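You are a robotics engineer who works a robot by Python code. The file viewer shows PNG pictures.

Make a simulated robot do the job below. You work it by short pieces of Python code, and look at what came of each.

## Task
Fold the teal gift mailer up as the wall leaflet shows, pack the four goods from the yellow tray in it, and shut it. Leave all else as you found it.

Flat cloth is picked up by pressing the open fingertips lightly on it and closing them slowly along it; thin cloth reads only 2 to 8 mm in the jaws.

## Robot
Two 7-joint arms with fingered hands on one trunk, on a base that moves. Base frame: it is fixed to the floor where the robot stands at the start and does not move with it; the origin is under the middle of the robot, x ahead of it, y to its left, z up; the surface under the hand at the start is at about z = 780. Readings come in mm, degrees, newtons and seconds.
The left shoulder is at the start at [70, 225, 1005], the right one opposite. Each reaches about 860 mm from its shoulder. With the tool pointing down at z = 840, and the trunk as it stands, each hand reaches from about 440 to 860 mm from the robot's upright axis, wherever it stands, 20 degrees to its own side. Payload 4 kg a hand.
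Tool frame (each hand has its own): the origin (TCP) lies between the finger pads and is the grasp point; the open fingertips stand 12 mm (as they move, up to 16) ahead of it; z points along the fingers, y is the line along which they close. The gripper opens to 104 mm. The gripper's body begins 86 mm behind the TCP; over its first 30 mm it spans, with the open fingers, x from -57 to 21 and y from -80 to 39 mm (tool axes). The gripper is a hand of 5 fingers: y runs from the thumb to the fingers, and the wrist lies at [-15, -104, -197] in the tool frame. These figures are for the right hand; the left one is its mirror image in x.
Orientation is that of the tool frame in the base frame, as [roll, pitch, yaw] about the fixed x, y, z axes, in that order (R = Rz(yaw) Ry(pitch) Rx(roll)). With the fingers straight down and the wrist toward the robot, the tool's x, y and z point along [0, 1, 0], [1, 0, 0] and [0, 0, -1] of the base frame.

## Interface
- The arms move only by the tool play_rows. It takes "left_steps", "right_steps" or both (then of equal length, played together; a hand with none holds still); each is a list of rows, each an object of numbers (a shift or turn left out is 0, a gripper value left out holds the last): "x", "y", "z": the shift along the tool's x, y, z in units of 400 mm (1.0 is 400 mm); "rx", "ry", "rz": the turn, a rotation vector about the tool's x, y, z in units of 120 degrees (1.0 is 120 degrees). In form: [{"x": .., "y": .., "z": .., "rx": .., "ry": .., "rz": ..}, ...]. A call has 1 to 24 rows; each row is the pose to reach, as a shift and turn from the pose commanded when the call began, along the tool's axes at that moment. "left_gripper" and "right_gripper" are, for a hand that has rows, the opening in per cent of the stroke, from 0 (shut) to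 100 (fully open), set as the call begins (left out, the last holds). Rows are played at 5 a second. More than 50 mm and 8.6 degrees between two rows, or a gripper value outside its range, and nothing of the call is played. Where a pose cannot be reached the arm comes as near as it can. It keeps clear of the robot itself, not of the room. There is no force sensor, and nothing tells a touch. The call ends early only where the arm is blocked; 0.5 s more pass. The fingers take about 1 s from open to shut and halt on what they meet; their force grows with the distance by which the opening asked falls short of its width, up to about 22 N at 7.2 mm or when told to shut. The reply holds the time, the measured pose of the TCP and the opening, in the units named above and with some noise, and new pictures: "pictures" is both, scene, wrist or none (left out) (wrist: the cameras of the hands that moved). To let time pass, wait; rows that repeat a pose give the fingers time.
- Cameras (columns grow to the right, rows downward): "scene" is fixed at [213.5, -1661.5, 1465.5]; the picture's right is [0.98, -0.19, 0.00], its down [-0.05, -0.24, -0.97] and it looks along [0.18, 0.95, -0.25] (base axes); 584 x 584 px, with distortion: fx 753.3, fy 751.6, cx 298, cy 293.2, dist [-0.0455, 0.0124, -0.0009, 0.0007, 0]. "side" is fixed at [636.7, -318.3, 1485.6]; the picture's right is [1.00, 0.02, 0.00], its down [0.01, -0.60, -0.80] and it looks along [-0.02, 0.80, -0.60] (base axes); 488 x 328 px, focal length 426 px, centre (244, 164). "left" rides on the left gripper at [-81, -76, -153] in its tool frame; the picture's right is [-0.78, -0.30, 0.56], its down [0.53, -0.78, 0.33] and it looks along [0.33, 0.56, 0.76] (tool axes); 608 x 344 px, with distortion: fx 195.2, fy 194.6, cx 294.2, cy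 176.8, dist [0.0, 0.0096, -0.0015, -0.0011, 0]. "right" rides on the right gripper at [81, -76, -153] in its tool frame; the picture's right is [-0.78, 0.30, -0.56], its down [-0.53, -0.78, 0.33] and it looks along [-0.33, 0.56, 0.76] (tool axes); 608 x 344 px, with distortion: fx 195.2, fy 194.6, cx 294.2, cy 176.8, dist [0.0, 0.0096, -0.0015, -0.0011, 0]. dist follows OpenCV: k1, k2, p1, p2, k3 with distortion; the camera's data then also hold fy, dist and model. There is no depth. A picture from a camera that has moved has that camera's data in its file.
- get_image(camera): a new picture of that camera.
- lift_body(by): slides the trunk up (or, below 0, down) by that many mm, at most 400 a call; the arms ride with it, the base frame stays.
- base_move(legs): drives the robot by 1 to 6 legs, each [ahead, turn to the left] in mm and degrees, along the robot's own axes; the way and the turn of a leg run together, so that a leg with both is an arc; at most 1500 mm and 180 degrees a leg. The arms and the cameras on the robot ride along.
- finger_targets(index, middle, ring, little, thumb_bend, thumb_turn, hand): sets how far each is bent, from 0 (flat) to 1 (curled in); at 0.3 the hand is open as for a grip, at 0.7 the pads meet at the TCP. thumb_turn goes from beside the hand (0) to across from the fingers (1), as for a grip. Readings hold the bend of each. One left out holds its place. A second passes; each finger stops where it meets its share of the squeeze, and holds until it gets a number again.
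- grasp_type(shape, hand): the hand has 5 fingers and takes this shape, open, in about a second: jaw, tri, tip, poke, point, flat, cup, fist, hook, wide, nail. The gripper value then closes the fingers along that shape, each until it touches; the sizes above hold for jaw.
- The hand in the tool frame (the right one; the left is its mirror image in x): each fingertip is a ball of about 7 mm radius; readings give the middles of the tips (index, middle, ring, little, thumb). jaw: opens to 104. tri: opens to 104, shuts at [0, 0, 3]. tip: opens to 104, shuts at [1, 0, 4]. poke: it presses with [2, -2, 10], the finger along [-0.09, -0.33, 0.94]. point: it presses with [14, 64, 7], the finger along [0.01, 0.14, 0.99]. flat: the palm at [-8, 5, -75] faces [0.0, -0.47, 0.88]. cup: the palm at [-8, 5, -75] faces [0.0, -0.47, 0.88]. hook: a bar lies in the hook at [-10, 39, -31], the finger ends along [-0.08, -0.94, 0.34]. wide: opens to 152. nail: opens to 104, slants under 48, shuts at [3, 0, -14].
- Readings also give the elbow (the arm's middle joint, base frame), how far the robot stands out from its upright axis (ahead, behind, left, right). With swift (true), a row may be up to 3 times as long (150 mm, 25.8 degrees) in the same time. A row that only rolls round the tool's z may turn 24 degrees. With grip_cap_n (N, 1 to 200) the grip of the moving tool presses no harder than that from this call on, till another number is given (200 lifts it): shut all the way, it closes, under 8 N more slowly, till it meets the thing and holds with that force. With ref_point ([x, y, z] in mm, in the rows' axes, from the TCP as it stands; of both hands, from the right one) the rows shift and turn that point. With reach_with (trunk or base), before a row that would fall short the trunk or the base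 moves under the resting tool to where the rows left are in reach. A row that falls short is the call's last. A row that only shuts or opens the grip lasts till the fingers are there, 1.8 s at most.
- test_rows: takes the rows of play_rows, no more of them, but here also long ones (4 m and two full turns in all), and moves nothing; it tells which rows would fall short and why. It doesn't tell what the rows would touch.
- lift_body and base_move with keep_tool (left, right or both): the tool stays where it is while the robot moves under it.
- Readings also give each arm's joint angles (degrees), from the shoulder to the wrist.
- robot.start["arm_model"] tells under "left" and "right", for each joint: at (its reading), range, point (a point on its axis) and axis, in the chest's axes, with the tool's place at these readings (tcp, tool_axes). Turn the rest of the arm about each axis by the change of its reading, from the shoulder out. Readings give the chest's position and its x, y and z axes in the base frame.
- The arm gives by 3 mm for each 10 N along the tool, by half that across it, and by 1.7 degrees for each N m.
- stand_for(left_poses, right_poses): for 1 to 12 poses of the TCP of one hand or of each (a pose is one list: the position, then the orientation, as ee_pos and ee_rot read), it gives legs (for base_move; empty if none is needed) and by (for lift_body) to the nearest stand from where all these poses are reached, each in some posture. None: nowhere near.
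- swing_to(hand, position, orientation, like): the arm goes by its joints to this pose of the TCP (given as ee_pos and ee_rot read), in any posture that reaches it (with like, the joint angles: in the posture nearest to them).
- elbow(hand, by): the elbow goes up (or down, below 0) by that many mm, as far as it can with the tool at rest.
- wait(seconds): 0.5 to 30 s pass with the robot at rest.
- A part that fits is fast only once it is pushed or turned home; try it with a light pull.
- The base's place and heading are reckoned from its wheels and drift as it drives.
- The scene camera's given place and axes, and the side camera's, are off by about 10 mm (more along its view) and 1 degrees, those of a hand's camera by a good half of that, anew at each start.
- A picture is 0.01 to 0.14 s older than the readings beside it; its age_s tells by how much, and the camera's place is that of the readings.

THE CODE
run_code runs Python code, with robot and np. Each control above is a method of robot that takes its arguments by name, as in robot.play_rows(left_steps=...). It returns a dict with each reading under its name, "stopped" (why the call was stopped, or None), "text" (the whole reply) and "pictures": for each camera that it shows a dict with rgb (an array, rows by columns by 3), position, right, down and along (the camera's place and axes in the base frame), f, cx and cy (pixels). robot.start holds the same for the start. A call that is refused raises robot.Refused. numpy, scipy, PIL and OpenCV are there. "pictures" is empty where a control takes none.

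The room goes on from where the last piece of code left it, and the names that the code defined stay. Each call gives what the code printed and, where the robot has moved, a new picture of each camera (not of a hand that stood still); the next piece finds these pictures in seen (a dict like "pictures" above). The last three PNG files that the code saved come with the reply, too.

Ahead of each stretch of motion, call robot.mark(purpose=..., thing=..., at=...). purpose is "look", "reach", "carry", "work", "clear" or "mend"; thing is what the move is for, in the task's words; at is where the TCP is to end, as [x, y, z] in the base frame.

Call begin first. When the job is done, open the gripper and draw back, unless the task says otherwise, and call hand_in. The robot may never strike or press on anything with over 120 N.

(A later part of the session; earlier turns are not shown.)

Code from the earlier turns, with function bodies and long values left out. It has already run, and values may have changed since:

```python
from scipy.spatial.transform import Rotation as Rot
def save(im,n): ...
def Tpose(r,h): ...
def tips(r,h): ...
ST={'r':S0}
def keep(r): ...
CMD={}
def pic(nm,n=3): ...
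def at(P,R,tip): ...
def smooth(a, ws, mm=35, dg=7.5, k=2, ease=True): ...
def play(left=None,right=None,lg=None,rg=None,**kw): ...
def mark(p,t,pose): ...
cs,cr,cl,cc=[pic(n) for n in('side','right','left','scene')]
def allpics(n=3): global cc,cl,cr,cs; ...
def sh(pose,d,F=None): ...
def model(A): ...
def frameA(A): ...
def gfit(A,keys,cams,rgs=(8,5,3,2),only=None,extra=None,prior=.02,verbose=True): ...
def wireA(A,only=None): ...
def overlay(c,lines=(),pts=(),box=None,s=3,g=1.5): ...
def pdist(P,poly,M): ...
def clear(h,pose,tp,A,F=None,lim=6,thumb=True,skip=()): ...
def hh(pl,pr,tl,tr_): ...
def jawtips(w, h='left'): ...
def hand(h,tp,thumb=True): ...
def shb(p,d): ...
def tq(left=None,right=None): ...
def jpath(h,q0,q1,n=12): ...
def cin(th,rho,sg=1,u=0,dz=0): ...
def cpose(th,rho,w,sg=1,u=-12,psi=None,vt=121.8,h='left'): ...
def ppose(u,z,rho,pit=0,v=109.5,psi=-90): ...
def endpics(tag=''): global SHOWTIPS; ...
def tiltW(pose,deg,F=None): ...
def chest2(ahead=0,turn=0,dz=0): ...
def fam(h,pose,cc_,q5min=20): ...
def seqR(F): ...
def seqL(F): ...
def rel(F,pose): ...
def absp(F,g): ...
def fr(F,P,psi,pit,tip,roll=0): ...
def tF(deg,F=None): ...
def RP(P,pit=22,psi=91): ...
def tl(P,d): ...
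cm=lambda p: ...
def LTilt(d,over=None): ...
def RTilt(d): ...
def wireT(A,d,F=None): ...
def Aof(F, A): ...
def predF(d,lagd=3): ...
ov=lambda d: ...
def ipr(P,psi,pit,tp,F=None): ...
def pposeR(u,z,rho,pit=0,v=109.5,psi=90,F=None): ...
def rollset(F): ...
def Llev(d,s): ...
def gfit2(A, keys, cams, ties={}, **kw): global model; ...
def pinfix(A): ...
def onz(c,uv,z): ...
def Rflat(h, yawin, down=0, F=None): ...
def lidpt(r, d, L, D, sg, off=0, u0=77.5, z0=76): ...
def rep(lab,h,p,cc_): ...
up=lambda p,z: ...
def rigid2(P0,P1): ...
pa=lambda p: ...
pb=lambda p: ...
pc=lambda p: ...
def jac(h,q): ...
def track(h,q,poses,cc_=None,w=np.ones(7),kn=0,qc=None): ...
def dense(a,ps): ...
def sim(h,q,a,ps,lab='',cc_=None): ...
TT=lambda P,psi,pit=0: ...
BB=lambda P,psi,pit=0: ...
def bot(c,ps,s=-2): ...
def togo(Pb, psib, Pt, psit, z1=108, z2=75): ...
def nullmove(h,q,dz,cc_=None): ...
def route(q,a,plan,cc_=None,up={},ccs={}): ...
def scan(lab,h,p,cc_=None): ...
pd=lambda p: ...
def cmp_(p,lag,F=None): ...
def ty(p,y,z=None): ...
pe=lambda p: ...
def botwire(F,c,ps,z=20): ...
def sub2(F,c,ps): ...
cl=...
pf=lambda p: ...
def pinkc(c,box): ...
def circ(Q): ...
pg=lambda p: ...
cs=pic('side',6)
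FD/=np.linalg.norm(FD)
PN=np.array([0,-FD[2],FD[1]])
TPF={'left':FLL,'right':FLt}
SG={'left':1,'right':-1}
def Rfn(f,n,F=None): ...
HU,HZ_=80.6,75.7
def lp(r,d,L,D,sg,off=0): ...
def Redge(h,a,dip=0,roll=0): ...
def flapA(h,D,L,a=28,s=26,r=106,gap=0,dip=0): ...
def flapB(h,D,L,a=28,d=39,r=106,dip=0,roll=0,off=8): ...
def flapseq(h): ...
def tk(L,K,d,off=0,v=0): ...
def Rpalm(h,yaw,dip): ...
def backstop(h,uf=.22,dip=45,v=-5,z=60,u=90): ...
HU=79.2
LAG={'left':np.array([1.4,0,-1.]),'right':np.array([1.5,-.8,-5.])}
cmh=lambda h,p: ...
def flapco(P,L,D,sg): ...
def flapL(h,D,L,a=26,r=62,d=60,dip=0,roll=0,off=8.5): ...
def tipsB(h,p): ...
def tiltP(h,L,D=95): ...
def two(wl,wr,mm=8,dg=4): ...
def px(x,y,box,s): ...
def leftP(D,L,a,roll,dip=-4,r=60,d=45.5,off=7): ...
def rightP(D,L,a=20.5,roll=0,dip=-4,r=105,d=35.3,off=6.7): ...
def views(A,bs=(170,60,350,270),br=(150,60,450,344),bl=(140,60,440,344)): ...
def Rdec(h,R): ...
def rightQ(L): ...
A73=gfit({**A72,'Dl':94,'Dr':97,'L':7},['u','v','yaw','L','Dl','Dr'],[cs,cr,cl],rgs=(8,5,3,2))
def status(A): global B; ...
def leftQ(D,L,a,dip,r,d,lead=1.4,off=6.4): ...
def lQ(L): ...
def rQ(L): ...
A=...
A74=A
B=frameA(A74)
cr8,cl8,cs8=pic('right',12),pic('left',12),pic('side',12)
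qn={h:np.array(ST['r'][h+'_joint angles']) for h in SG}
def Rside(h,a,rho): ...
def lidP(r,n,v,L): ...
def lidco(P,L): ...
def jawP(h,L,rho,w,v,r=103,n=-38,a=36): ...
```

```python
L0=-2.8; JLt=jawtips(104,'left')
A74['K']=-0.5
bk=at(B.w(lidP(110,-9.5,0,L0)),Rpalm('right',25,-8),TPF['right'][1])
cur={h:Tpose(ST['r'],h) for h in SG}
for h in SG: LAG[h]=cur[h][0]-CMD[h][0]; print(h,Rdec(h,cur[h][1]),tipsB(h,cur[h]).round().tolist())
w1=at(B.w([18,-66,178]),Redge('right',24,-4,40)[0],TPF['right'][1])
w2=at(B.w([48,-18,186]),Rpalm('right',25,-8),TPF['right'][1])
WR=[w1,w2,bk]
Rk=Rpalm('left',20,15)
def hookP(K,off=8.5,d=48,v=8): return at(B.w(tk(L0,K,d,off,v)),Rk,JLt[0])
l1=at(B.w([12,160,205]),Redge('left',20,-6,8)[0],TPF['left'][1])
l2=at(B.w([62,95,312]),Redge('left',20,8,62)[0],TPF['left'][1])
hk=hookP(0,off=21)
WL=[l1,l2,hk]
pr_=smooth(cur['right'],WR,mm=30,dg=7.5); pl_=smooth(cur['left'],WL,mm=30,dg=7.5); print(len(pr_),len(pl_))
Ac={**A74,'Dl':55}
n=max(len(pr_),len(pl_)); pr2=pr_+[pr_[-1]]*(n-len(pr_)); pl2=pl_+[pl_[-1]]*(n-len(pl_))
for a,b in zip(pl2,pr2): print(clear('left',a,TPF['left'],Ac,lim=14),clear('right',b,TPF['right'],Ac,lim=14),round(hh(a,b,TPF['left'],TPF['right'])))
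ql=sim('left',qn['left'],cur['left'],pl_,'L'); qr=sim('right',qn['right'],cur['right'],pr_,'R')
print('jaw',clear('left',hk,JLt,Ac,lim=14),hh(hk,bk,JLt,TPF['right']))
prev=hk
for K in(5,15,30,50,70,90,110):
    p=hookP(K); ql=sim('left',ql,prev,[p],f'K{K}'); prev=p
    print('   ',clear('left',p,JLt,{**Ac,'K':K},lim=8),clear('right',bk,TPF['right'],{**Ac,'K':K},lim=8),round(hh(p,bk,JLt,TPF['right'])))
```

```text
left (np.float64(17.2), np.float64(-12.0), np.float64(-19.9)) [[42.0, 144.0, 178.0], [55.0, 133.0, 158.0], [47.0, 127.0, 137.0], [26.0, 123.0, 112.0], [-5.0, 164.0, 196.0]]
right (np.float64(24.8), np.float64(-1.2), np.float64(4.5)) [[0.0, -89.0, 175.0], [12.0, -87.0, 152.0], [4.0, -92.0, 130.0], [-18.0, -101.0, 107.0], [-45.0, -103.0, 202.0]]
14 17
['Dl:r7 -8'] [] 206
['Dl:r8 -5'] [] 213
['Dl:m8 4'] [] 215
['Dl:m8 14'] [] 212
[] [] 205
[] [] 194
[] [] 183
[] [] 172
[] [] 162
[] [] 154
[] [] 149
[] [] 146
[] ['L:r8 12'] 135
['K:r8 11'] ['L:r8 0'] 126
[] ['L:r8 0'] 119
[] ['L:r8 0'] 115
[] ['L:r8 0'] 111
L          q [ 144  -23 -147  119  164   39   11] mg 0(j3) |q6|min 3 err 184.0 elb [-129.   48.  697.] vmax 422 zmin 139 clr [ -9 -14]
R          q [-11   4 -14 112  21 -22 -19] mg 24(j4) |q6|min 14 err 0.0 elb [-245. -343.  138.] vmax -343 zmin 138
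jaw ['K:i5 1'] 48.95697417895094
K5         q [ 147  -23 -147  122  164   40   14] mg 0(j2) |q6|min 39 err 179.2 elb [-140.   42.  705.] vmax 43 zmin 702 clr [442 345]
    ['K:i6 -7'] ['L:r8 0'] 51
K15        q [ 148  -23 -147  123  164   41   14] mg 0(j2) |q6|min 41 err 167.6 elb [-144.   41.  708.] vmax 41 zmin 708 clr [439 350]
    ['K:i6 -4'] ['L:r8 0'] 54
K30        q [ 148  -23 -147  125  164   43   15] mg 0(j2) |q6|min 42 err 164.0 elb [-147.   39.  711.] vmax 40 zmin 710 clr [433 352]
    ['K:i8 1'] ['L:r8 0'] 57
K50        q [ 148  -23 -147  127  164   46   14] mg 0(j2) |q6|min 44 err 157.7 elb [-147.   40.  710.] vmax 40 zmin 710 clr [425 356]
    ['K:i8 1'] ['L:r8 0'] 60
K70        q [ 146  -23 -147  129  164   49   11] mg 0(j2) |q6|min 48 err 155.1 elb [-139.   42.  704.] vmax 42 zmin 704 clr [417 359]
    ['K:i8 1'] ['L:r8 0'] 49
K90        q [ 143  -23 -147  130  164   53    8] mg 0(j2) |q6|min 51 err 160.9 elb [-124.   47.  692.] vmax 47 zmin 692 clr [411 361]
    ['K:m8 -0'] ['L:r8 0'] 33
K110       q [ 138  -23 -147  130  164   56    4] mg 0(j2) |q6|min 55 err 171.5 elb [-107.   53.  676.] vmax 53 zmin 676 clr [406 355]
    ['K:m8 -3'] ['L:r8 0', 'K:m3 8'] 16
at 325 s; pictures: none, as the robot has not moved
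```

```python
def hookP(K,R,tip=1,off=8.5,d=48,v=40): return at(B.w(tk(L0,K,d,off,v)),R,JLt[tip])
for a in(25,40):
  for dip in(-10,5):
    for ro in(30,55,80):
        R=Redge('left',a,dip,ro)[0]; hk=hookP(0,R,off=18,v=45)
        l1=at(B.w([30,165,215]),Redge('left',22,-10,-5)[0],TPF['left'][1])
        ws=[l1,sh(hk,B.R@np.array([-20,30,15.])),hk]+[hookP(K,R,v=45) for K in(15,50,80,110)]
        sim('left',qn['left'],cur['left'],ws[:3],f'{a},{dip},{ro}')
        sim('left',qn['left'],cur['left'],ws,f'  end')
        print('     tips',(B.l(JLt@hk[1].T+hk[0])).round().tolist(),'z',(B.R.T@R[:,2]).round(2))
```

```text
25,-10,30  q [ 46  41 -74 107 133  20 -19] mg 28(j4) |q6|min 3 err 0.0 elb [-235.  368.  287.] vmax 388 zmin 140 clr [-8 20]
  end      q [ 32  43 -72 113 117  23 -13] mg 28(j4) |q6|min 3 err 0.0 elb [-288.  361.  252.] vmax 388 zmin 140 clr [-8 20]
     tips [[100.0, 39.0, 283.0], [107.0, 45.0, 268.0], [112.0, 55.0, 255.0], [110.0, 78.0, 247.0], [-4.0, 27.0, 228.0]] z [ 0.27 -0.91 -0.3 ]
25,-10,55  q [ 57  41 -85 112 150  33 -51] mg 13(j5) |q6|min 5 err 0.0 elb [-211.  379.  325.] vmax 398 zmin 140 clr [-11  10]
  end      q [ 45  44 -86 117 135  38 -47] mg 13(j5) |q6|min 5 err 0.0 elb [-252.  376.  288.] vmax 398 zmin 140 clr [-11  10]
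     tips [[99.0, 34.0, 278.0], [107.0, 45.0, 268.0], [113.0, 60.0, 261.0], [109.0, 84.0, 262.0], [6.0, 40.0, 203.0]] z [ 0.42 -0.71 -0.56]
25,-10,80  q [ 62  39 -90 115 157  46 -78] mg 6(j5) |q6|min 3 err 0.0 elb [-189.  373.  339.] vmax 403 zmin 140 clr [-12   5]
  end      q [ 52  41 -94 120 143  52 -75] mg 6(j5) |q6|min 3 err 0.0 elb [-223.  371.  301.] vmax 403 zmin 140 clr [-12   5]
     tips [[99.0, 30.0, 272.0], [107.0, 45.0, 268.0], [113.0, 61.0, 269.0], [106.0, 83.0, 277.0], [19.0, 61.0, 188.0]] z [ 0.58 -0.43 -0.7 ]
25,5,30    q [  79   43 -103  113  164   28  -20] mg 0(j5) |q6|min 3 err 4.8 elb [-185.  395.  411.] vmax 414 zmin 140 clr [-10  -6]
  end      q [  67   46 -104  120  151   36  -18] mg 0(j5) |q6|min 3 err 4.8 elb [-214.  399.  366.] vmax 414 zmin 140 clr [-10  -6]
     tips [[104.0, 38.0, 283.0], [107.0, 45.0, 268.0], [109.0, 57.0, 255.0], [105.0, 80.0, 250.0], [-11.0, 30.0, 253.0]] z [ 0.18 -0.87 -0.46]
25,5,55    q [ 104   31 -131  115  164   39  -21] mg 0(j5) |q6|min 1 err 14.8 elb [-137.  358.  524.] vmax 419 zmin 140 clr [-11 -11]
  end      q [  98   31 -136  124  157   53  -19] mg 0(j5) |q6|min 1 err 14.8 elb [-130.  358.  489.] vmax 419 zmin 140 clr [-11 -11]
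     tips [[101.0, 33.0, 278.0], [107.0, 45.0, 268.0], [112.0, 60.0, 262.0], [108.0, 84.0, 265.0], [-6.0, 46.0, 229.0]] z [ 0.26 -0.64 -0.72]
25,5,80    q [ 121   12 -147  117  164   50  -23] mg 0(j3) |q6|min 3 err 38.2 elb [-99. 262. 617.] vmax 422 zmin 140 clr [-11 -14]
  end      q [ 110   14 -147  126  164   65  -29] mg 0(j3) |q6|min 3 err 46.2 elb [-83. 280. 558.] vmax 422 zmin 140 clr [-11 -14]
     tips [[99.0, 30.0, 272.0], [107.0, 45.0, 268.0], [113.0, 61.0, 269.0], [109.0, 82.0, 281.0], [3.0, 69.0, 213.0]] z [ 0.39 -0.34 -0.85]
40,-10,30  q [ 25  27 -33  97 101 -27  -3] mg 29(j2) |q6|min 23 err 0.0 elb [-264.  294.  201.] vmax 316 zmin 140 clr [45 92]
  end      q [ 11  28 -31 105 104 -25 -14] mg 29(j2) |q6|min 23 err 0.0 elb [-334.  278.  177.] vmax 316 zmin 140 clr [45 92]
     tips [[99.0, 41.0, 283.0], [107.0, 45.0, 268.0], [115.0, 54.0, 255.0], [118.0, 76.0, 247.0], [-5.0, 57.0, 228.0]] z [ 0.03 -0.95 -0.3 ]
40,-10,55  q [ 27  30 -38 103  73 -23   4] mg 29(j2) |q6|min 17 err 0.0 elb [-264.  311.  214.] vmax 325 zmin 140 clr [35 83]
  end      q [ 16  36 -41 111  70 -14   2] mg 29(j2) |q6|min 14 err 0.0 elb [-327.  317.  204.] vmax 325 zmin 140 clr [35 83]
     tips [[96.0, 36.0, 278.0], [107.0, 45.0, 268.0], [117.0, 58.0, 261.0], [119.0, 82.0, 262.0], [8.0, 66.0, 203.0]] z [ 0.22 -0.8  -0.56]
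40,-10,80  q [ 23  25 -34 109  46 -30   1] mg 27(j4) |q6|min 14 err 0.0 elb [-268.  284.  193.] vmax 313 zmin 140 clr [51 95]
  end      q [  9  28 -34 116  40 -23   0] mg 26(j4) |q6|min 14 err 0.0 elb [-341.  275.  175.] vmax 313 zmin 140 clr [51 95]
     tips [[95.0, 33.0, 272.0], [107.0, 45.0, 268.0], [117.0, 59.0, 269.0], [116.0, 82.0, 277.0], [26.0, 83.0, 188.0]] z [ 0.45 -0.56 -0.7 ]
40,5,30    q [ 45  40 -55 103  80 -24  40] mg 29(j2) |q6|min 8 err 0.0 elb [-234.  366.  285.] vmax 386 zmin 140 clr [-10  22]
  end      q [ 33  45 -56 112  66 -17  47] mg 29(j2) |q6|min 8 err 0.0 elb [-289.  371.  265.] vmax 386 zmin 140 clr [-10  22]
     tips [[102.0, 39.0, 283.0], [107.0, 45.0, 268.0], [112.0, 56.0, 255.0], [114.0, 80.0, 250.0], [-11.0, 61.0, 253.0]] z [-0.05 -0.89 -0.46]
40,5,55    q [ 40  35 -46 107  59 -38  32] mg 27(j4) |q6|min 10 err 0.0 elb [-231.  345.  260.] vmax 365 zmin 140 clr [-7 43]
  end      q [ 27  39 -46 117  48 -33  36] mg 26(j4) |q6|min 10 err 0.0 elb [-293.  345.  234.] vmax 365 zmin 140 clr [-7 43]
     tips [[98.0, 34.0, 278.0], [107.0, 45.0, 268.0], [115.0, 59.0, 262.0], [118.0, 83.0, 265.0], [-2.0, 75.0, 229.0]] z [ 0.09 -0.69 -0.72]
40,5,80    q [ 38  31 -43 111  43 -47  20] mg 25(j4) |q6|min 11 err 0.0 elb [-225.  328.  246.] vmax 350 zmin 140 clr [ 7 58]
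  end      q [ 24  35 -44 121  32 -43  24] mg 21(j4) |q6|min 11 err 0.0 elb [-290.  326.  217.] vmax 350 zmin 140 clr [ 7 58]
     tips [[96.0, 32.0, 272.0], [107.0, 45.0, 268.0], [117.0, 59.0, 269.0], [118.0, 80.0, 281.0], [13.0, 95.0, 213.0]] z [ 0.29 -0.43 -0.85]
at 325 s; pictures: none, as the robot has not moved
```

```python
HKt=np.vstack([JLt[:4],TPF['left'][4]])
Rk=Redge('left',42,-10,55)[0]
def touchK(K,R,tp,d,v,tip=1,gap=.9,L=None,A=None,F=None):
    L=L0 if L is None else L; A={**(A or A74),'K':K}; A['L']=L+90-A['B']; poly,M=model(A)['K']
    P,Rr,N=hand('left',tp)
    def g(off):
        p=at(B.w(tk(L,K,d,off,v)),R,tp[tip]); Q=B.l(P@p[1].T+p[0]); return (pdist(Q,poly,M)-Rr).min()-gap
    off=45
    while g(off)>0 and off>0: off-=.25
    return at(B.w(tk(L,K,d,off,v)),R,tp[tip]),off
hk0,off=touchK(0,Rk,HKt,44,42); print(off); hk=sh(hk0,B.R@np.array([9.,0,0]))
bk=at(B.w(lidP(108,-9.5,52,L0)),Rpalm('right',27,-8),TPF['right'][1])
w1=at(B.w([14,-62,178]),Redge('right',27,-4,40)[0],TPF['right'][1])
w2=at(B.w([38,22,184]),Rpalm('right',27,-8),TPF['right'][1])
l0=at(B.w([42,162,175]),Redge('left',23,-12,-14)[0],TPF['left'][1])
l1=at(B.w([75,165,262]),Redge('left',36,-11,10)[0],TPF['left'][1])
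l2=sh((hk[0],Redge('left',41,-10,42)[0]),B.R@np.array([-8,45,14.]))
pr_=smooth(cur['right'],[w1,w2,bk],mm=30,dg=7.5); pl_=smooth(cur['left'],[l0,l1,l2,hk],mm=30,dg=7.5); print(len(pr_),len(pl_))
n=max(len(pr_),len(pl_)); pr2=pr_+[pr_[-1]]*(n-len(pr_)); pl2=pl_+[pl_[-1]]*(n-len(pl_))
for a,b in zip(pl2,pr2): print(clear('left',a,TPF['left'],Ac,lim=14),clear('right',b,TPF['right'],Ac,lim=14),round(hh(a,b,TPF['left'],TPF['right'])))
ql=sim('left',qn['left'],cur['left'],pl_,'L'); qr=sim('right',qn['right'],cur['right'],pr_,'R')
for t in(0,.25,.5,.75,1): print('curl',clear('left',hk,TPF['left']*(1-t)+HKt*t,Ac,lim=14))
prev=hk
for K in(0,15,30,50,70,90,110):
    p,off=touchK(K,Rk,HKt,44+K*.1,42); ql=sim('left',ql,prev,[p],f'K{K}'); prev=p
    print('   ',off,clear('left',p,HKt,{**Ac,'K':K},lim=8),clear('right',bk,TPF['right'],{**Ac,'K':K},lim=8),round(hh(p,bk,HKt,TPF['right'])))
```

```text
41.75
14 12
['Dl:r7 -3'] [] 212
['Dl:r8 13'] [] 227
[] [] 229
[] [] 228
[] [] 225
[] [] 217
[] [] 206
[] [] 194
[] [] 176
[] [] 157
[] [] 134
['K:i1 9'] [] 116
['K:i1 9'] ['L:r8 11'] 103
['K:i1 9'] ['L:r8 -1'] 99
L          q [ 30  25 -34  94  85 -30 -12] mg 28(j2) |q6|min 30 err 0.0 elb [-240.  290.  208.] vmax 301 zmin 139 clr [ 63 107]
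R          q [-10  -2 -17 109  18 -22 -22] mg 21(j2) |q6|min 16 err 0.0 elb [-249. -306.  136.] vmax -306 zmin 136
curl ['K:i1 9']
curl ['K:t7 10']
curl ['K:i1 10']
curl ['K:i1 8']
curl ['K:i2 5']
K0         q [ 29  25 -34  96  83 -29  -9] mg 48(j4) |q6|min 29 err 0.0 elb [-244.  291.  206.] vmax 291 zmin 206 clr [ 80 117]
    41.75 ['K:i3 1'] ['L:r8 -1'] 83
K15        q [ 25  28 -34 104  76 -28  -1] mg 40(j4) |q6|min 28 err 0.0 elb [-269.  299.  203.] vmax 299 zmin 203 clr [ 66 109]
    20.25 ['K:i6 1'] ['L:r8 -1'] 71
K30        q [ 22  29 -33 108  73 -28   2] mg 36(j4) |q6|min 28 err 0.0 elb [-285.  300.  199.] vmax 300 zmin 199 clr [ 63 108]
    13.25 ['K:i8 1'] ['L:r8 -1'] 65
K50        q [ 18  31 -33 112  71 -26   3] mg 32(j4) |q6|min 26 err 0.0 elb [-304.  300.  195.] vmax 300 zmin 195 clr [ 64 108]
    8.25 ['K:m8 1'] ['L:r8 -1'] 55
K70        q [ 16  31 -33 113  71 -25   2] mg 31(j4) |q6|min 25 err 0.0 elb [-317.  300.  193.] vmax 300 zmin 193 clr [ 65 108]
    10.75 ['K:r8 1'] ['L:r8 -1'] 45
K90        q [ 14  32 -34 113  72 -23  -1] mg 31(j4) |q6|min 23 err 0.0 elb [-328.  300.  192.] vmax 300 zmin 192 clr [ 66 108]
    15.0 ['K:r8 1'] ['L:r8 -1'] 34
K110       q [ 13  33 -35 112  75 -21  -5] mg 31(j4) |q6|min 21 err 0.0 elb [-335.  302.  192.] vmax 302 zmin 192 clr [ 65 106]
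    19.25 ['K:l8 1'] ['L:r8 -1'] 20
at 325 s; pictures: none, as the robot has not moved
```

```python
for a,dip,ro in[(42,-10,75),(42,0,60),(42,0,80),(46,5,70),(46,5,88),(50,10,80)]:
  R=Redge('left',a,dip,ro)[0]
  for d in(48,54):
    p,off=touchK(0,R,HKt,d,42); print(a,dip,ro,d,off,clear('left',p,HKt,{**Ac,'K':0},lim=8),(B.l(HKt@p[1].T+p[0]))[:4].round().tolist())
  ps=[l0,l1,sh((p[0],Redge('left',a-2,dip-3,ro-18)[0]),B.R@np.array([-8,45,14.])),p]+[touchK(K,R,HKt,52,42)[0] for K in(30,70,110)]
  sim('left',qn['left'],cur['left'],ps,'   ')
```

```text
42 -10 75 48 45 ['K:i3 1'] [[122.0, 31.0, 272.0], [134.0, 42.0, 267.0], [144.0, 56.0, 266.0], [145.0, 79.0, 273.0]]
42 -10 75 54 31.25 ['K:i6 1'] [[108.0, 31.0, 278.0], [120.0, 42.0, 273.0], [131.0, 56.0, 272.0], [132.0, 79.0, 279.0]]
           q [ 10  30 -34 115  51 -23  -4] mg 27(j4) |q6|min 23 err 0.0 elb [-339.  283.  180.] vmax 310 zmin 139 clr [53 98]
42 0 60 48 24.5 ['K:i6 1'] [[103.0, 32.0, 277.0], [113.0, 42.0, 268.0], [123.0, 55.0, 263.0], [127.0, 79.0, 267.0]]
42 0 60 54 21.25 ['K:i7 1'] [[100.0, 32.0, 283.0], [110.0, 42.0, 274.0], [120.0, 55.0, 269.0], [124.0, 79.0, 273.0]]
           q [ 21  36 -40 117  51 -31  22] mg 26(j4) |q6|min 30 err 0.0 elb [-309.  327.  215.] vmax 344 zmin 139 clr [14 64]
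42 0 80 48 34.25 ['K:i5 1'] [[111.0, 30.0, 271.0], [123.0, 42.0, 267.0], [133.0, 56.0, 268.0], [135.0, 78.0, 279.0]]
42 0 80 54 28.5 ['K:i6 1'] [[106.0, 30.0, 277.0], [117.0, 42.0, 273.0], [128.0, 56.0, 274.0], [130.0, 78.0, 285.0]]
           q [ 19  34 -39 120  36 -36  15] mg 23(j4) |q6|min 30 err 0.0 elb [-310.  312.  202.] vmax 343 zmin 139 clr [14 65]
46 5 70 48 26.0 ['K:i6 1'] [[103.0, 31.0, 274.0], [115.0, 42.0, 268.0], [126.0, 55.0, 266.0], [131.0, 77.0, 275.0]]
46 5 70 54 22.75 ['K:i7 1'] [[100.0, 31.0, 280.0], [112.0, 42.0, 274.0], [123.0, 55.0, 272.0], [128.0, 77.0, 281.0]]
           q [ 27  38 -43 117  52 -38  17] mg 26(j4) |q6|min 34 err 0.0 elb [-288.  342.  232.] vmax 355 zmin 139 clr [ 6 53]
46 5 88 48 35.25 ['K:i5 1'] [[111.0, 31.0, 269.0], [124.0, 42.0, 267.0], [135.0, 55.0, 271.0], [138.0, 74.0, 285.0]]
46 5 88 54 30.25 ['K:i6 1'] [[107.0, 31.0, 275.0], [119.0, 42.0, 273.0], [131.0, 55.0, 277.0], [133.0, 74.0, 291.0]]
           q [ 26  36 -44 120  39 -42  10] mg 23(j4) |q6|min 34 err 0.0 elb [-288.  332.  223.] vmax 353 zmin 139 clr [ 6 55]
50 10 80 48 28.0 ['K:i6 1'] [[104.0, 31.0, 271.0], [117.0, 42.0, 268.0], [129.0, 54.0, 269.0], [135.0, 74.0, 282.0]]
50 10 80 54 24.25 ['K:i7 1'] [[101.0, 31.0, 277.0], [113.0, 42.0, 274.0], [126.0, 54.0, 275.0], [132.0, 74.0, 288.0]]
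           q [ 33  39 -46 117  54 -45  10] mg 27(j4) |q6|min 37 err 0.0 elb [-267.  351.  249.] vmax 361 zmin 139 clr [ 3 47]
at 325 s; pictures: none, as the robot has not moved
```

```python
HKt=np.vstack([jawtips(72,'left')[:4],TPF['left'][4]]); print(HKt)
for a,dip,ro in[(42,-6,55),(42,-4,60),(44,-6,62)]:
  R=Redge('left',a,dip,ro)[0]
  for d in(46,51):
    p,off=touchK(0,R,HKt,d,42); print(a,dip,ro,d,off,clear('left',p,HKt,{**Ac,'K':0},lim=8),(B.l(HKt@p[1].T+p[0]))[:4].round().tolist())
  ps=[l0,l1,sh((p[0],Redge('left',a-2,dip-3,ro-18)[0]),B.R@np.array([-8,45,14.])),p]+[touchK(K,R,HKt,52,42)[0] for K in(30,70,110)]
  sim('left',qn['left'],cur['left'],ps,'   ')
  for K in(15,30,50,70,90,110):
    p,off=touchK(K,R,HKt,50+K*.05,42); print('      ',K,off,clear('left',p,HKt,{**Ac,'K':K},lim=8),round(hh(p,bk,HKt,TPF['right'])))
```

```text
[[ -6.          42.6097561    3.        ]
 [ 11.          43.3902439    3.2195122 ]
 [ 27.2195122   43.6097561    0.        ]
 [ 43.          44.51219512 -14.31707317]
 [-41.          56.         -47.        ]]
42 -6 55 46 19.25 ['K:i8 1'] [[97.0, 33.0, 275.0], [108.0, 42.0, 266.0], [117.0, 54.0, 259.0], [125.0, 74.0, 259.0]]
42 -6 55 51 19.25 ['K:i8 1'] [[97.0, 33.0, 280.0], [108.0, 42.0, 271.0], [117.0, 54.0, 264.0], [125.0, 74.0, 264.0]]
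           q [ 19  34 -38 113  63 -25  12] mg 28(j2) |q6|min 25 err 0.0 elb [-309.  315.  204.] vmax 318 zmin 139 clr [44 90]
       15 16.5 ['K:i8 1'] 73
       30 13.5 ['K:i8 1'] 68
       50 8.75 ['K:i8 1'] 57
       70 11.5 ['K:r8 1'] 47
       90 15.5 ['K:r8 1'] 35
       110 20.75 ['K:l8 1'] 21
42 -4 60 46 19.5 ['K:i8 1'] [[97.0, 32.0, 274.0], [108.0, 42.0, 266.0], [117.0, 54.0, 260.0], [125.0, 74.0, 262.0]]
42 -4 60 51 19.5 ['K:i8 1'] [[97.0, 32.0, 279.0], [108.0, 42.0, 271.0], [118.0, 54.0, 265.0], [125.0, 74.0, 267.0]]
           q [ 20  34 -39 114  55 -28  16] mg 28(j2) |q6|min 28 err 0.0 elb [-305.  316.  206.] vmax 329 zmin 139 clr [31 79]
       15 17.0 ['K:i8 1'] 74
       30 14.25 ['K:i8 1'] 70
       50 9.75 ['K:i8 1'] 59
       70 10.25 ['K:r8 1'] 47
       90 14.25 ['K:r8 1'] 35
       110 17.5 ['K:l8 1'] 19
44 -6 62 46 20.75 ['K:i6 1'] [[98.0, 32.0, 273.0], [109.0, 42.0, 266.0], [119.0, 54.0, 261.0], [127.0, 74.0, 263.0]]
44 -6 62 51 20.25 ['K:i7 1'] [[97.0, 32.0, 278.0], [109.0, 42.0, 271.0], [119.0, 54.0, 266.0], [127.0, 74.0, 268.0]]
           q [ 19  34 -38 113  63 -26   6] mg 28(j2) |q6|min 26 err 0.0 elb [-307.  314.  204.] vmax 319 zmin 139 clr [42 89]
       15 18.0 ['K:i8 1'] 76
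       30 15.0 ['K:i8 1'] 71
       50 10.75 ['K:i8 1'] 60
       70 9.5 ['K:r8 1'] 47
       90 13.75 ['K:r8 1'] 35
       110 17.25 ['K:r8 1'] 19
at 325 s; pictures: none, as the robot has not moved
```

```python
Rk=Redge('left',42,-5,57)[0]
hk0,off=touchK(0,Rk,HKt,50,42); hk=sh(hk0,B.R@np.array([9.,0,0]))
l1=at(B.w([75,168,265]),Redge('left',36,-10,10)[0],TPF['left'][1])
l2=sh((hk[0],Redge('left',41,-7,43)[0]),B.R@np.array([-6,48,14.]))
pl_=smooth(cur['left'],[l0,l1,l2,hk],mm=32,dg=7.5); print(len(pl_),len(pr_))
n=max(len(pr_),len(pl_)); pr2=pr_+[pr_[-1]]*(n-len(pr_)); pl2=pl_+[pl_[-1]]*(n-len(pl_))
for a,b in zip(pl2,pr2): print(clear('left',a,TPF['left'],Ac,lim=16),clear('right',b,TPF['right'],Ac,lim=14),round(hh(a,b,TPF['left'],TPF['right'])))
ql=sim('left',qn['left'],cur['left'],pl_,'L')
for t in(0,.25,.5,.75,1): print('curl',clear('left',hk,TPF['left']*(1-t)+HKt*t,Ac,lim=16))
print(tipsB('left',hk).round())
```

```text
12 14
['Dl:r7 -2'] [] 213
['Dl:r8 14'] [] 229
[] [] 231
[] [] 231
[] [] 229
[] [] 220
[] [] 209
[] [] 198
[] [] 183
[] [] 165
[] [] 145
[] [] 130
[] ['L:r8 11'] 122
[] ['L:r8 -1'] 117
L          q [ 34  29 -38 100  71 -32   8] mg 28(j2) |q6|min 31 err 0.0 elb [-232.  314.  230.] vmax 327 zmin 139 clr [33 81]
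curl []
curl []
curl []
curl []
curl ['K:i8 8']
[[139.  38. 329.]
 [161.  45. 319.]
 [167.  64. 305.]
 [162.  92. 289.]
 [ 86.  50. 337.]]
at 325 s; pictures: none, as the robot has not moved
```

```python
bk=at(B.w(lidP(108,-11.5,52,L0)),Rpalm('right',27,-8),TPF['right'][1])
pr_=smooth(cur['right'],[w1,w2,bk],mm=32,dg=7.8)
print(len(pr_),len(pl_))
mark('mend','tuck of the mailer',hk)
r=play([cmh('left',p) for p in pl_],[cmh('right',p) for p in pr_])
r=keep(robot.finger_targets(hand='left',index=.42,middle=.42,ring=.42,little=.42))
print(r['left_fingertips'],r['left_bend'])
for h in SG:
    p=Tpose(r,h); print(h,B.l(tips(r,h)).round(1).tolist(),r[h+'_joint angles'],'lag',(B.R.T@(p[0]-CMD[h][0])).round(1))
allpics()
A75=gfit({**A74,'Dl':52},['u','v','yaw','L','K','Dl','Dr'],[cs,cr,cl],rgs=(8,5,3,2))
views(A75,(170,40,350,280),(100,0,500,344),(100,0,500,344))
```

```text
14 12
[[-6.7, 57.6, 3.0], [12.7, 63.9, 7.7], [28.4, 60.8, 1.4], [50.4, 59.0, -19.9], [-40.4, 55.9, -46.8]] [0.31, 0.26, 0.29, 0.27, 0.73, 0.18]
left [[115.3, 29.3, 288.5], [132.7, 35.3, 278.5], [138.6, 50.3, 272.3], [146.7, 79.8, 272.9], [85.4, 47.4, 337.4]] [35.3, 29.9, -40.6, 100.4, 70.8, -29.9, 9.4] lag [-0.9 -1.6 -0.5]
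right [[50.3, 66.1, 182.7], [68.4, 49.3, 184.4], [72.0, 26.6, 182.2], [59.1, -4.9, 175.2], [-2.5, 70.1, 171.9]] [-9.9, -0.4, -17.9, 109.8, 16.1, -22.4, -19.4] lag [-0.7 -1.2 -4. ]
u=145.4±0.4 v=-11.8±0.4 yaw=16.2±0.1 L=-0.7±0.3 K=-1.9±0.7 Dl=45.5±0.7 Dr=54.5±0.7 n [106, 56, 63] med 0.49
at 329 s; pictures: scene, right, left, side, a.png, b.png, c.png
```

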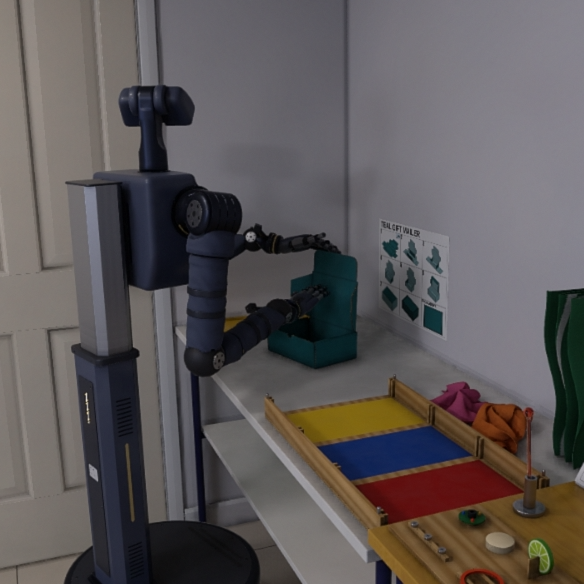

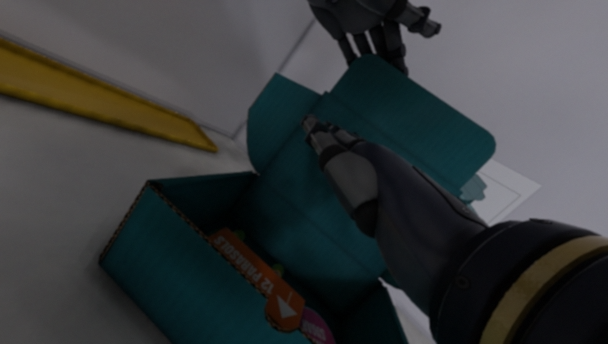

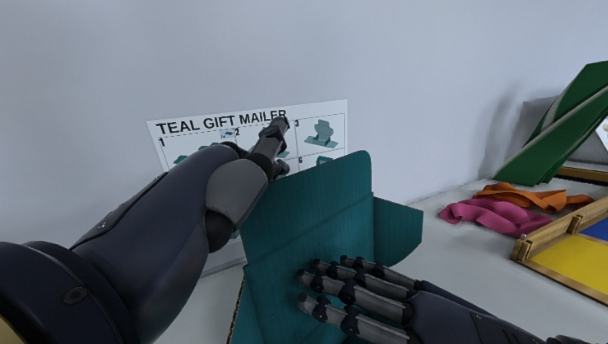

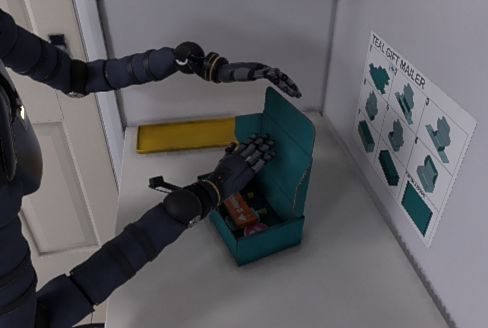

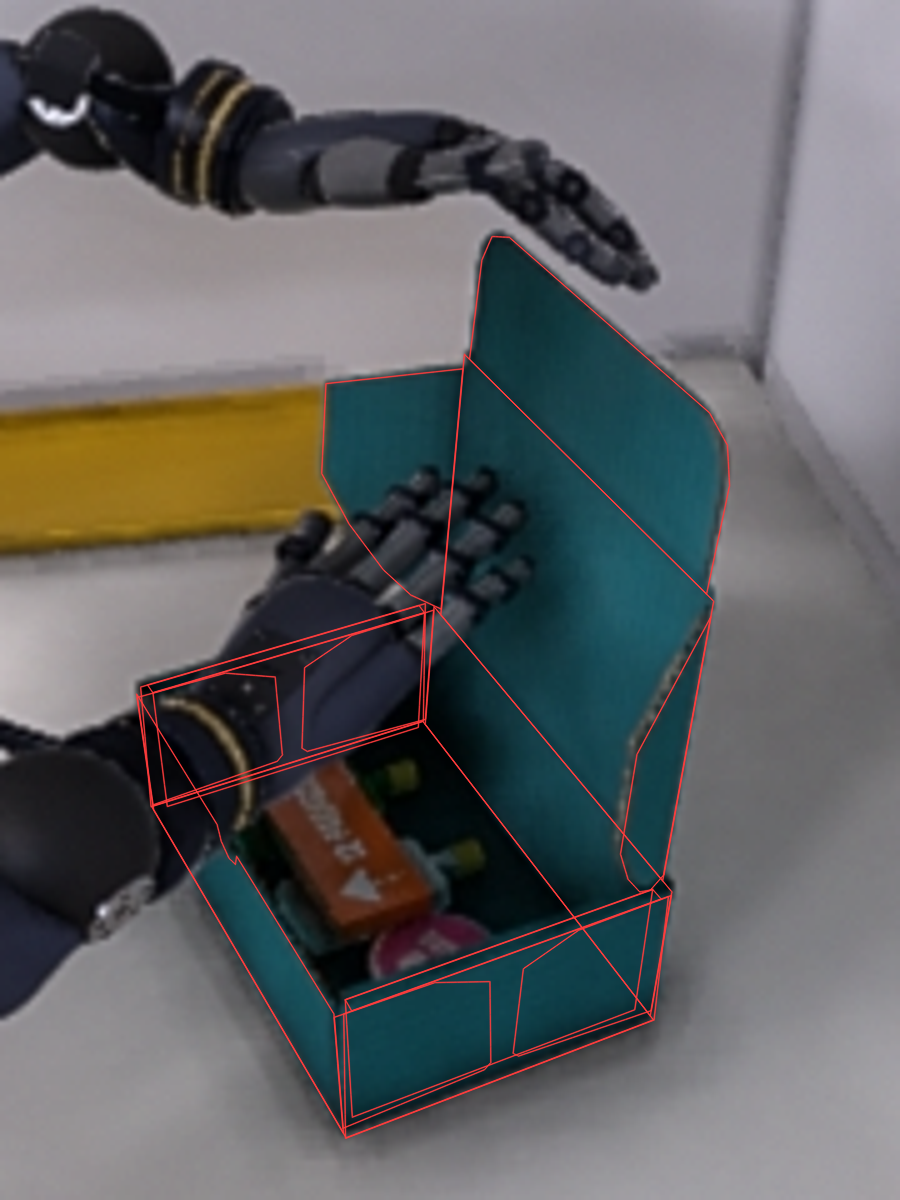

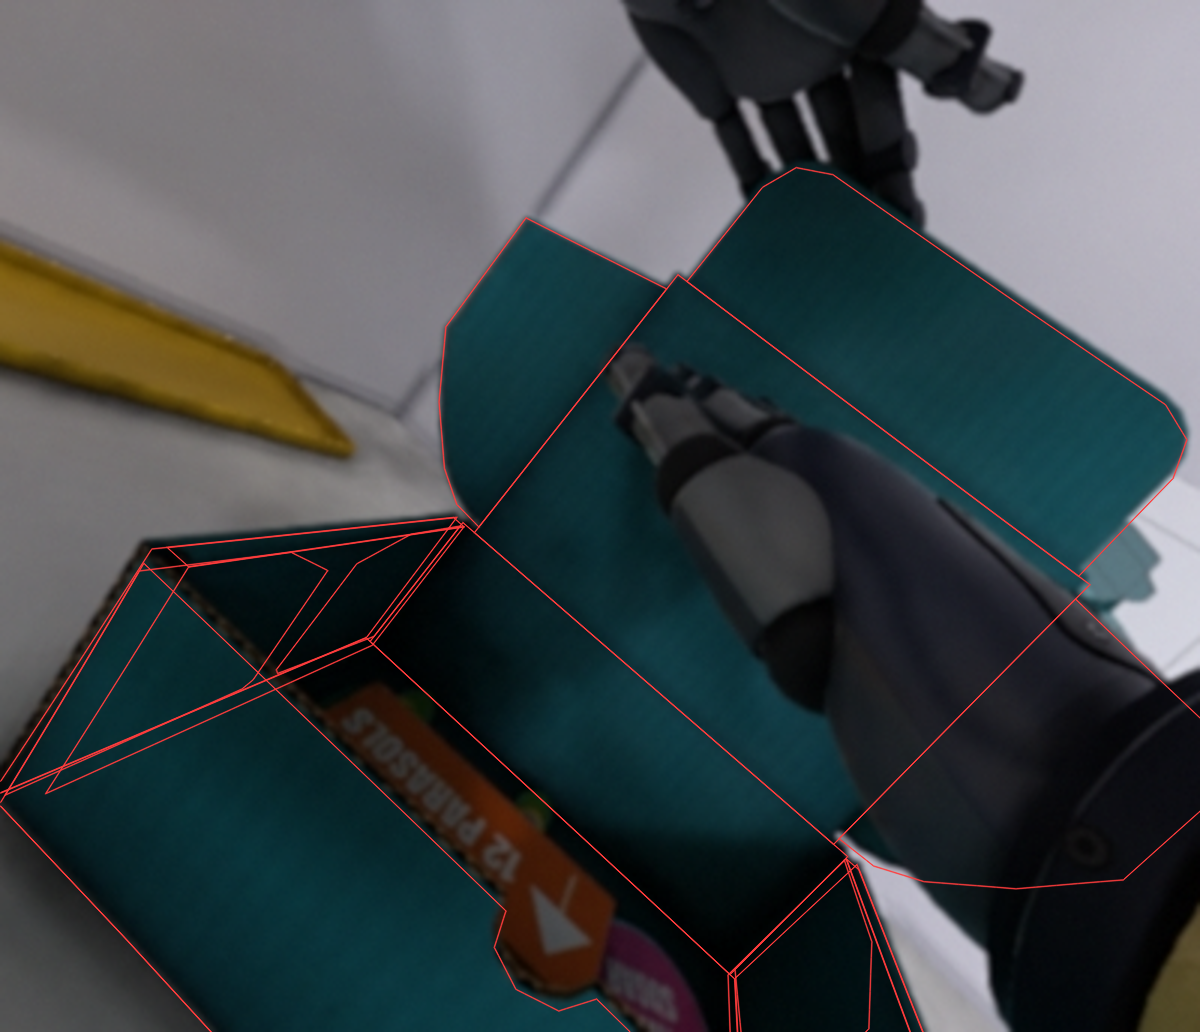

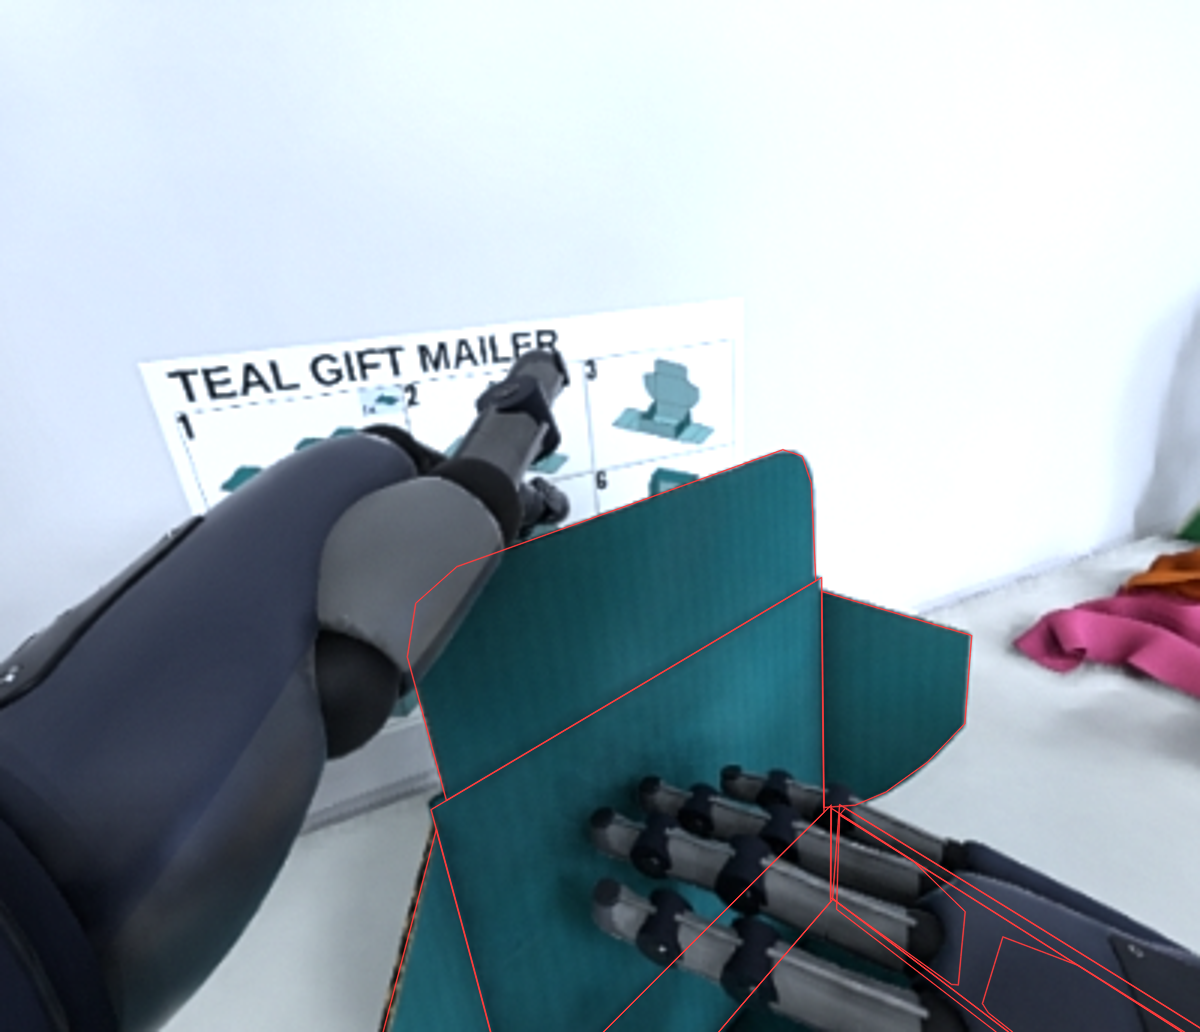

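```python
g=robot.get_image(camera='side'); print(g['text'][:1500])
tp=list(tips(ST['r'],'left'))+list(tips(ST['r'],'right'))
cs=pic('side',4); cl=pic('left',4); cc=pic('scene',4)
save(overlay(cs,[],tp,(220,45,320,175),8,1.5),'a.png'); save(overlay(cl,[],tp,(200,90,400,340),4,1.3),'b.png'); save(overlay(cc,[],tp,(280,220,370,320),9,1.8),'c.png')
```

```text
taken
at 329 s; pictures: a.png, b.png, c.png
```

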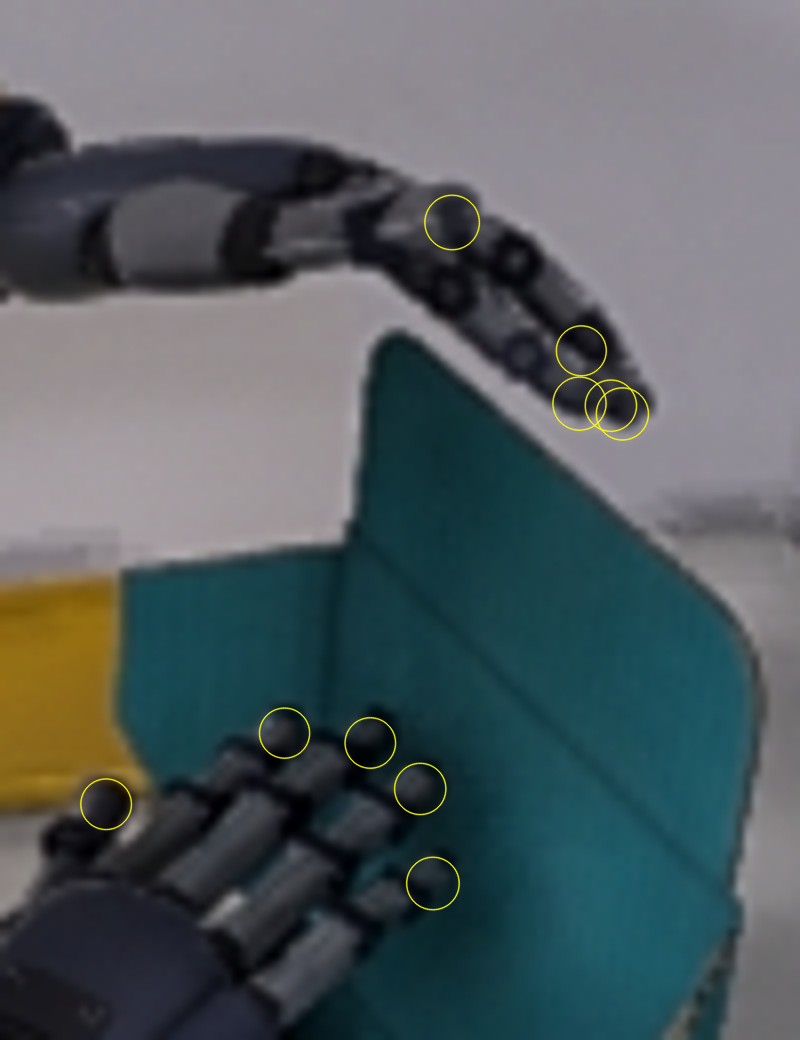

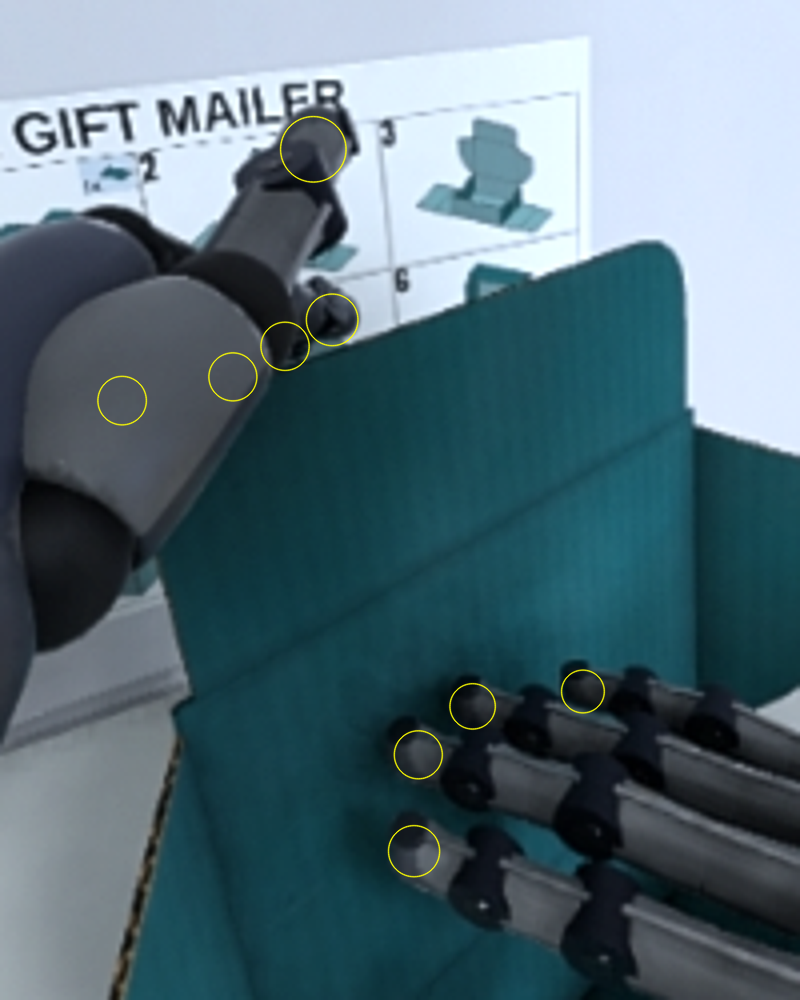

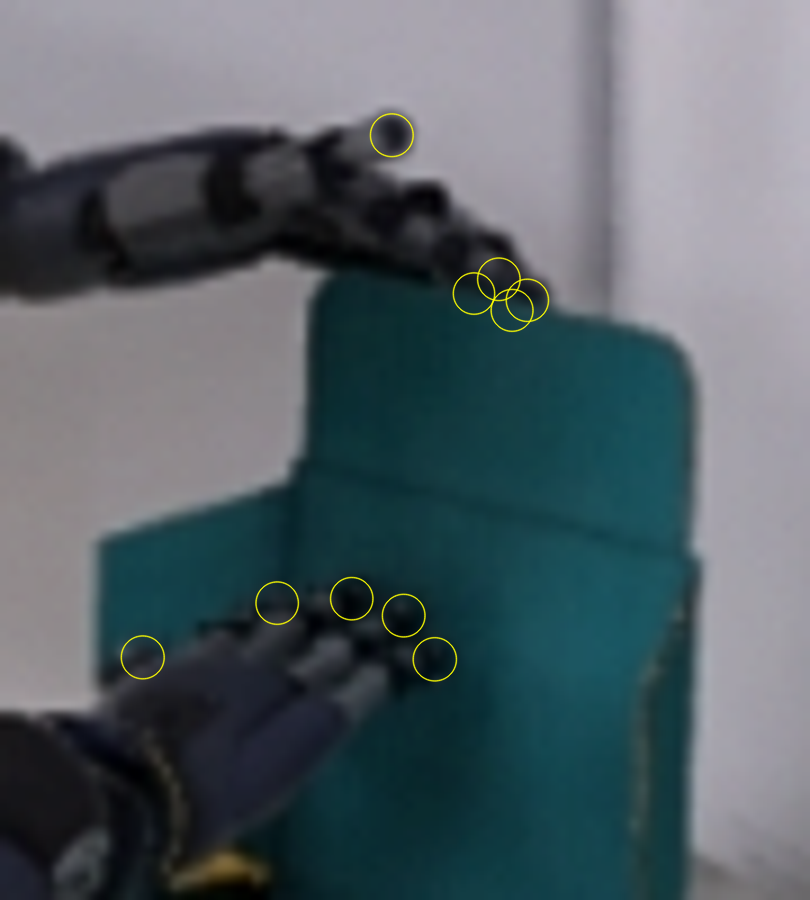

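```python
B=frameA(A75); L0=A75['L']-2.9
mark('reach','tuck of the mailer',CMD['left'])
r=keep(robot.finger_targets(hand='left',index=.52,middle=.52,ring=.52,little=.52))
print(r['left_fingertips'],r['left_bend'])
for h in SG:
    p=Tpose(r,h); print(h,B.l(tips(r,h)).round(1).tolist())
allpics()
A76=gfit(A75,['u','v','yaw','L','K','Dl','Dr'],[cs,cr,cl],rgs=(8,5,3,2))
tp=list(tips(ST['r'],'left'))+list(tips(ST['r'],'right'))
save(overlay(cs,wireA(A76),tp,(220,45,320,175),8,1.5),'a.png'); save(overlay(cl,wireA(A76),tp,(200,90,400,340),4,1.3),'b.png'); save(overlay(cr,wireA(A76),tp,(280,0,500,150),4,1.8),'c.png')
```

```text
[[-5.7, 41.7, 6.3], [11.4, 34.5, 6.5], [27.3, 31.6, 0.7], [49.2, 33.5, -12.2], [-40.4, 55.9, -46.8]] [0.41, 0.48, 0.51, 0.51, 0.34, 0.22]
left [[105.2, 32.9, 277.2], [109.9, 44.9, 263.8], [116.2, 59.5, 257.3], [128.8, 81.5, 254.7], [86.6, 48.5, 337.5]]
right [[51.8, 67.6, 182.6], [69.8, 50.7, 184.2], [73.2, 28.0, 182.0], [60.2, -3.5, 175.1], [-0.9, 71.9, 171.8]]
u=145.4±0.4 v=-11.8±0.3 yaw=16.2±0.1 L=-0.7±0.3 K=-0.8±0.8 Dl=45.6±0.6 Dr=54.8±0.7 n [99, 59, 61] med 0.51
at 331 s; pictures: scene, left, side, a.png, b.png, c.png
```

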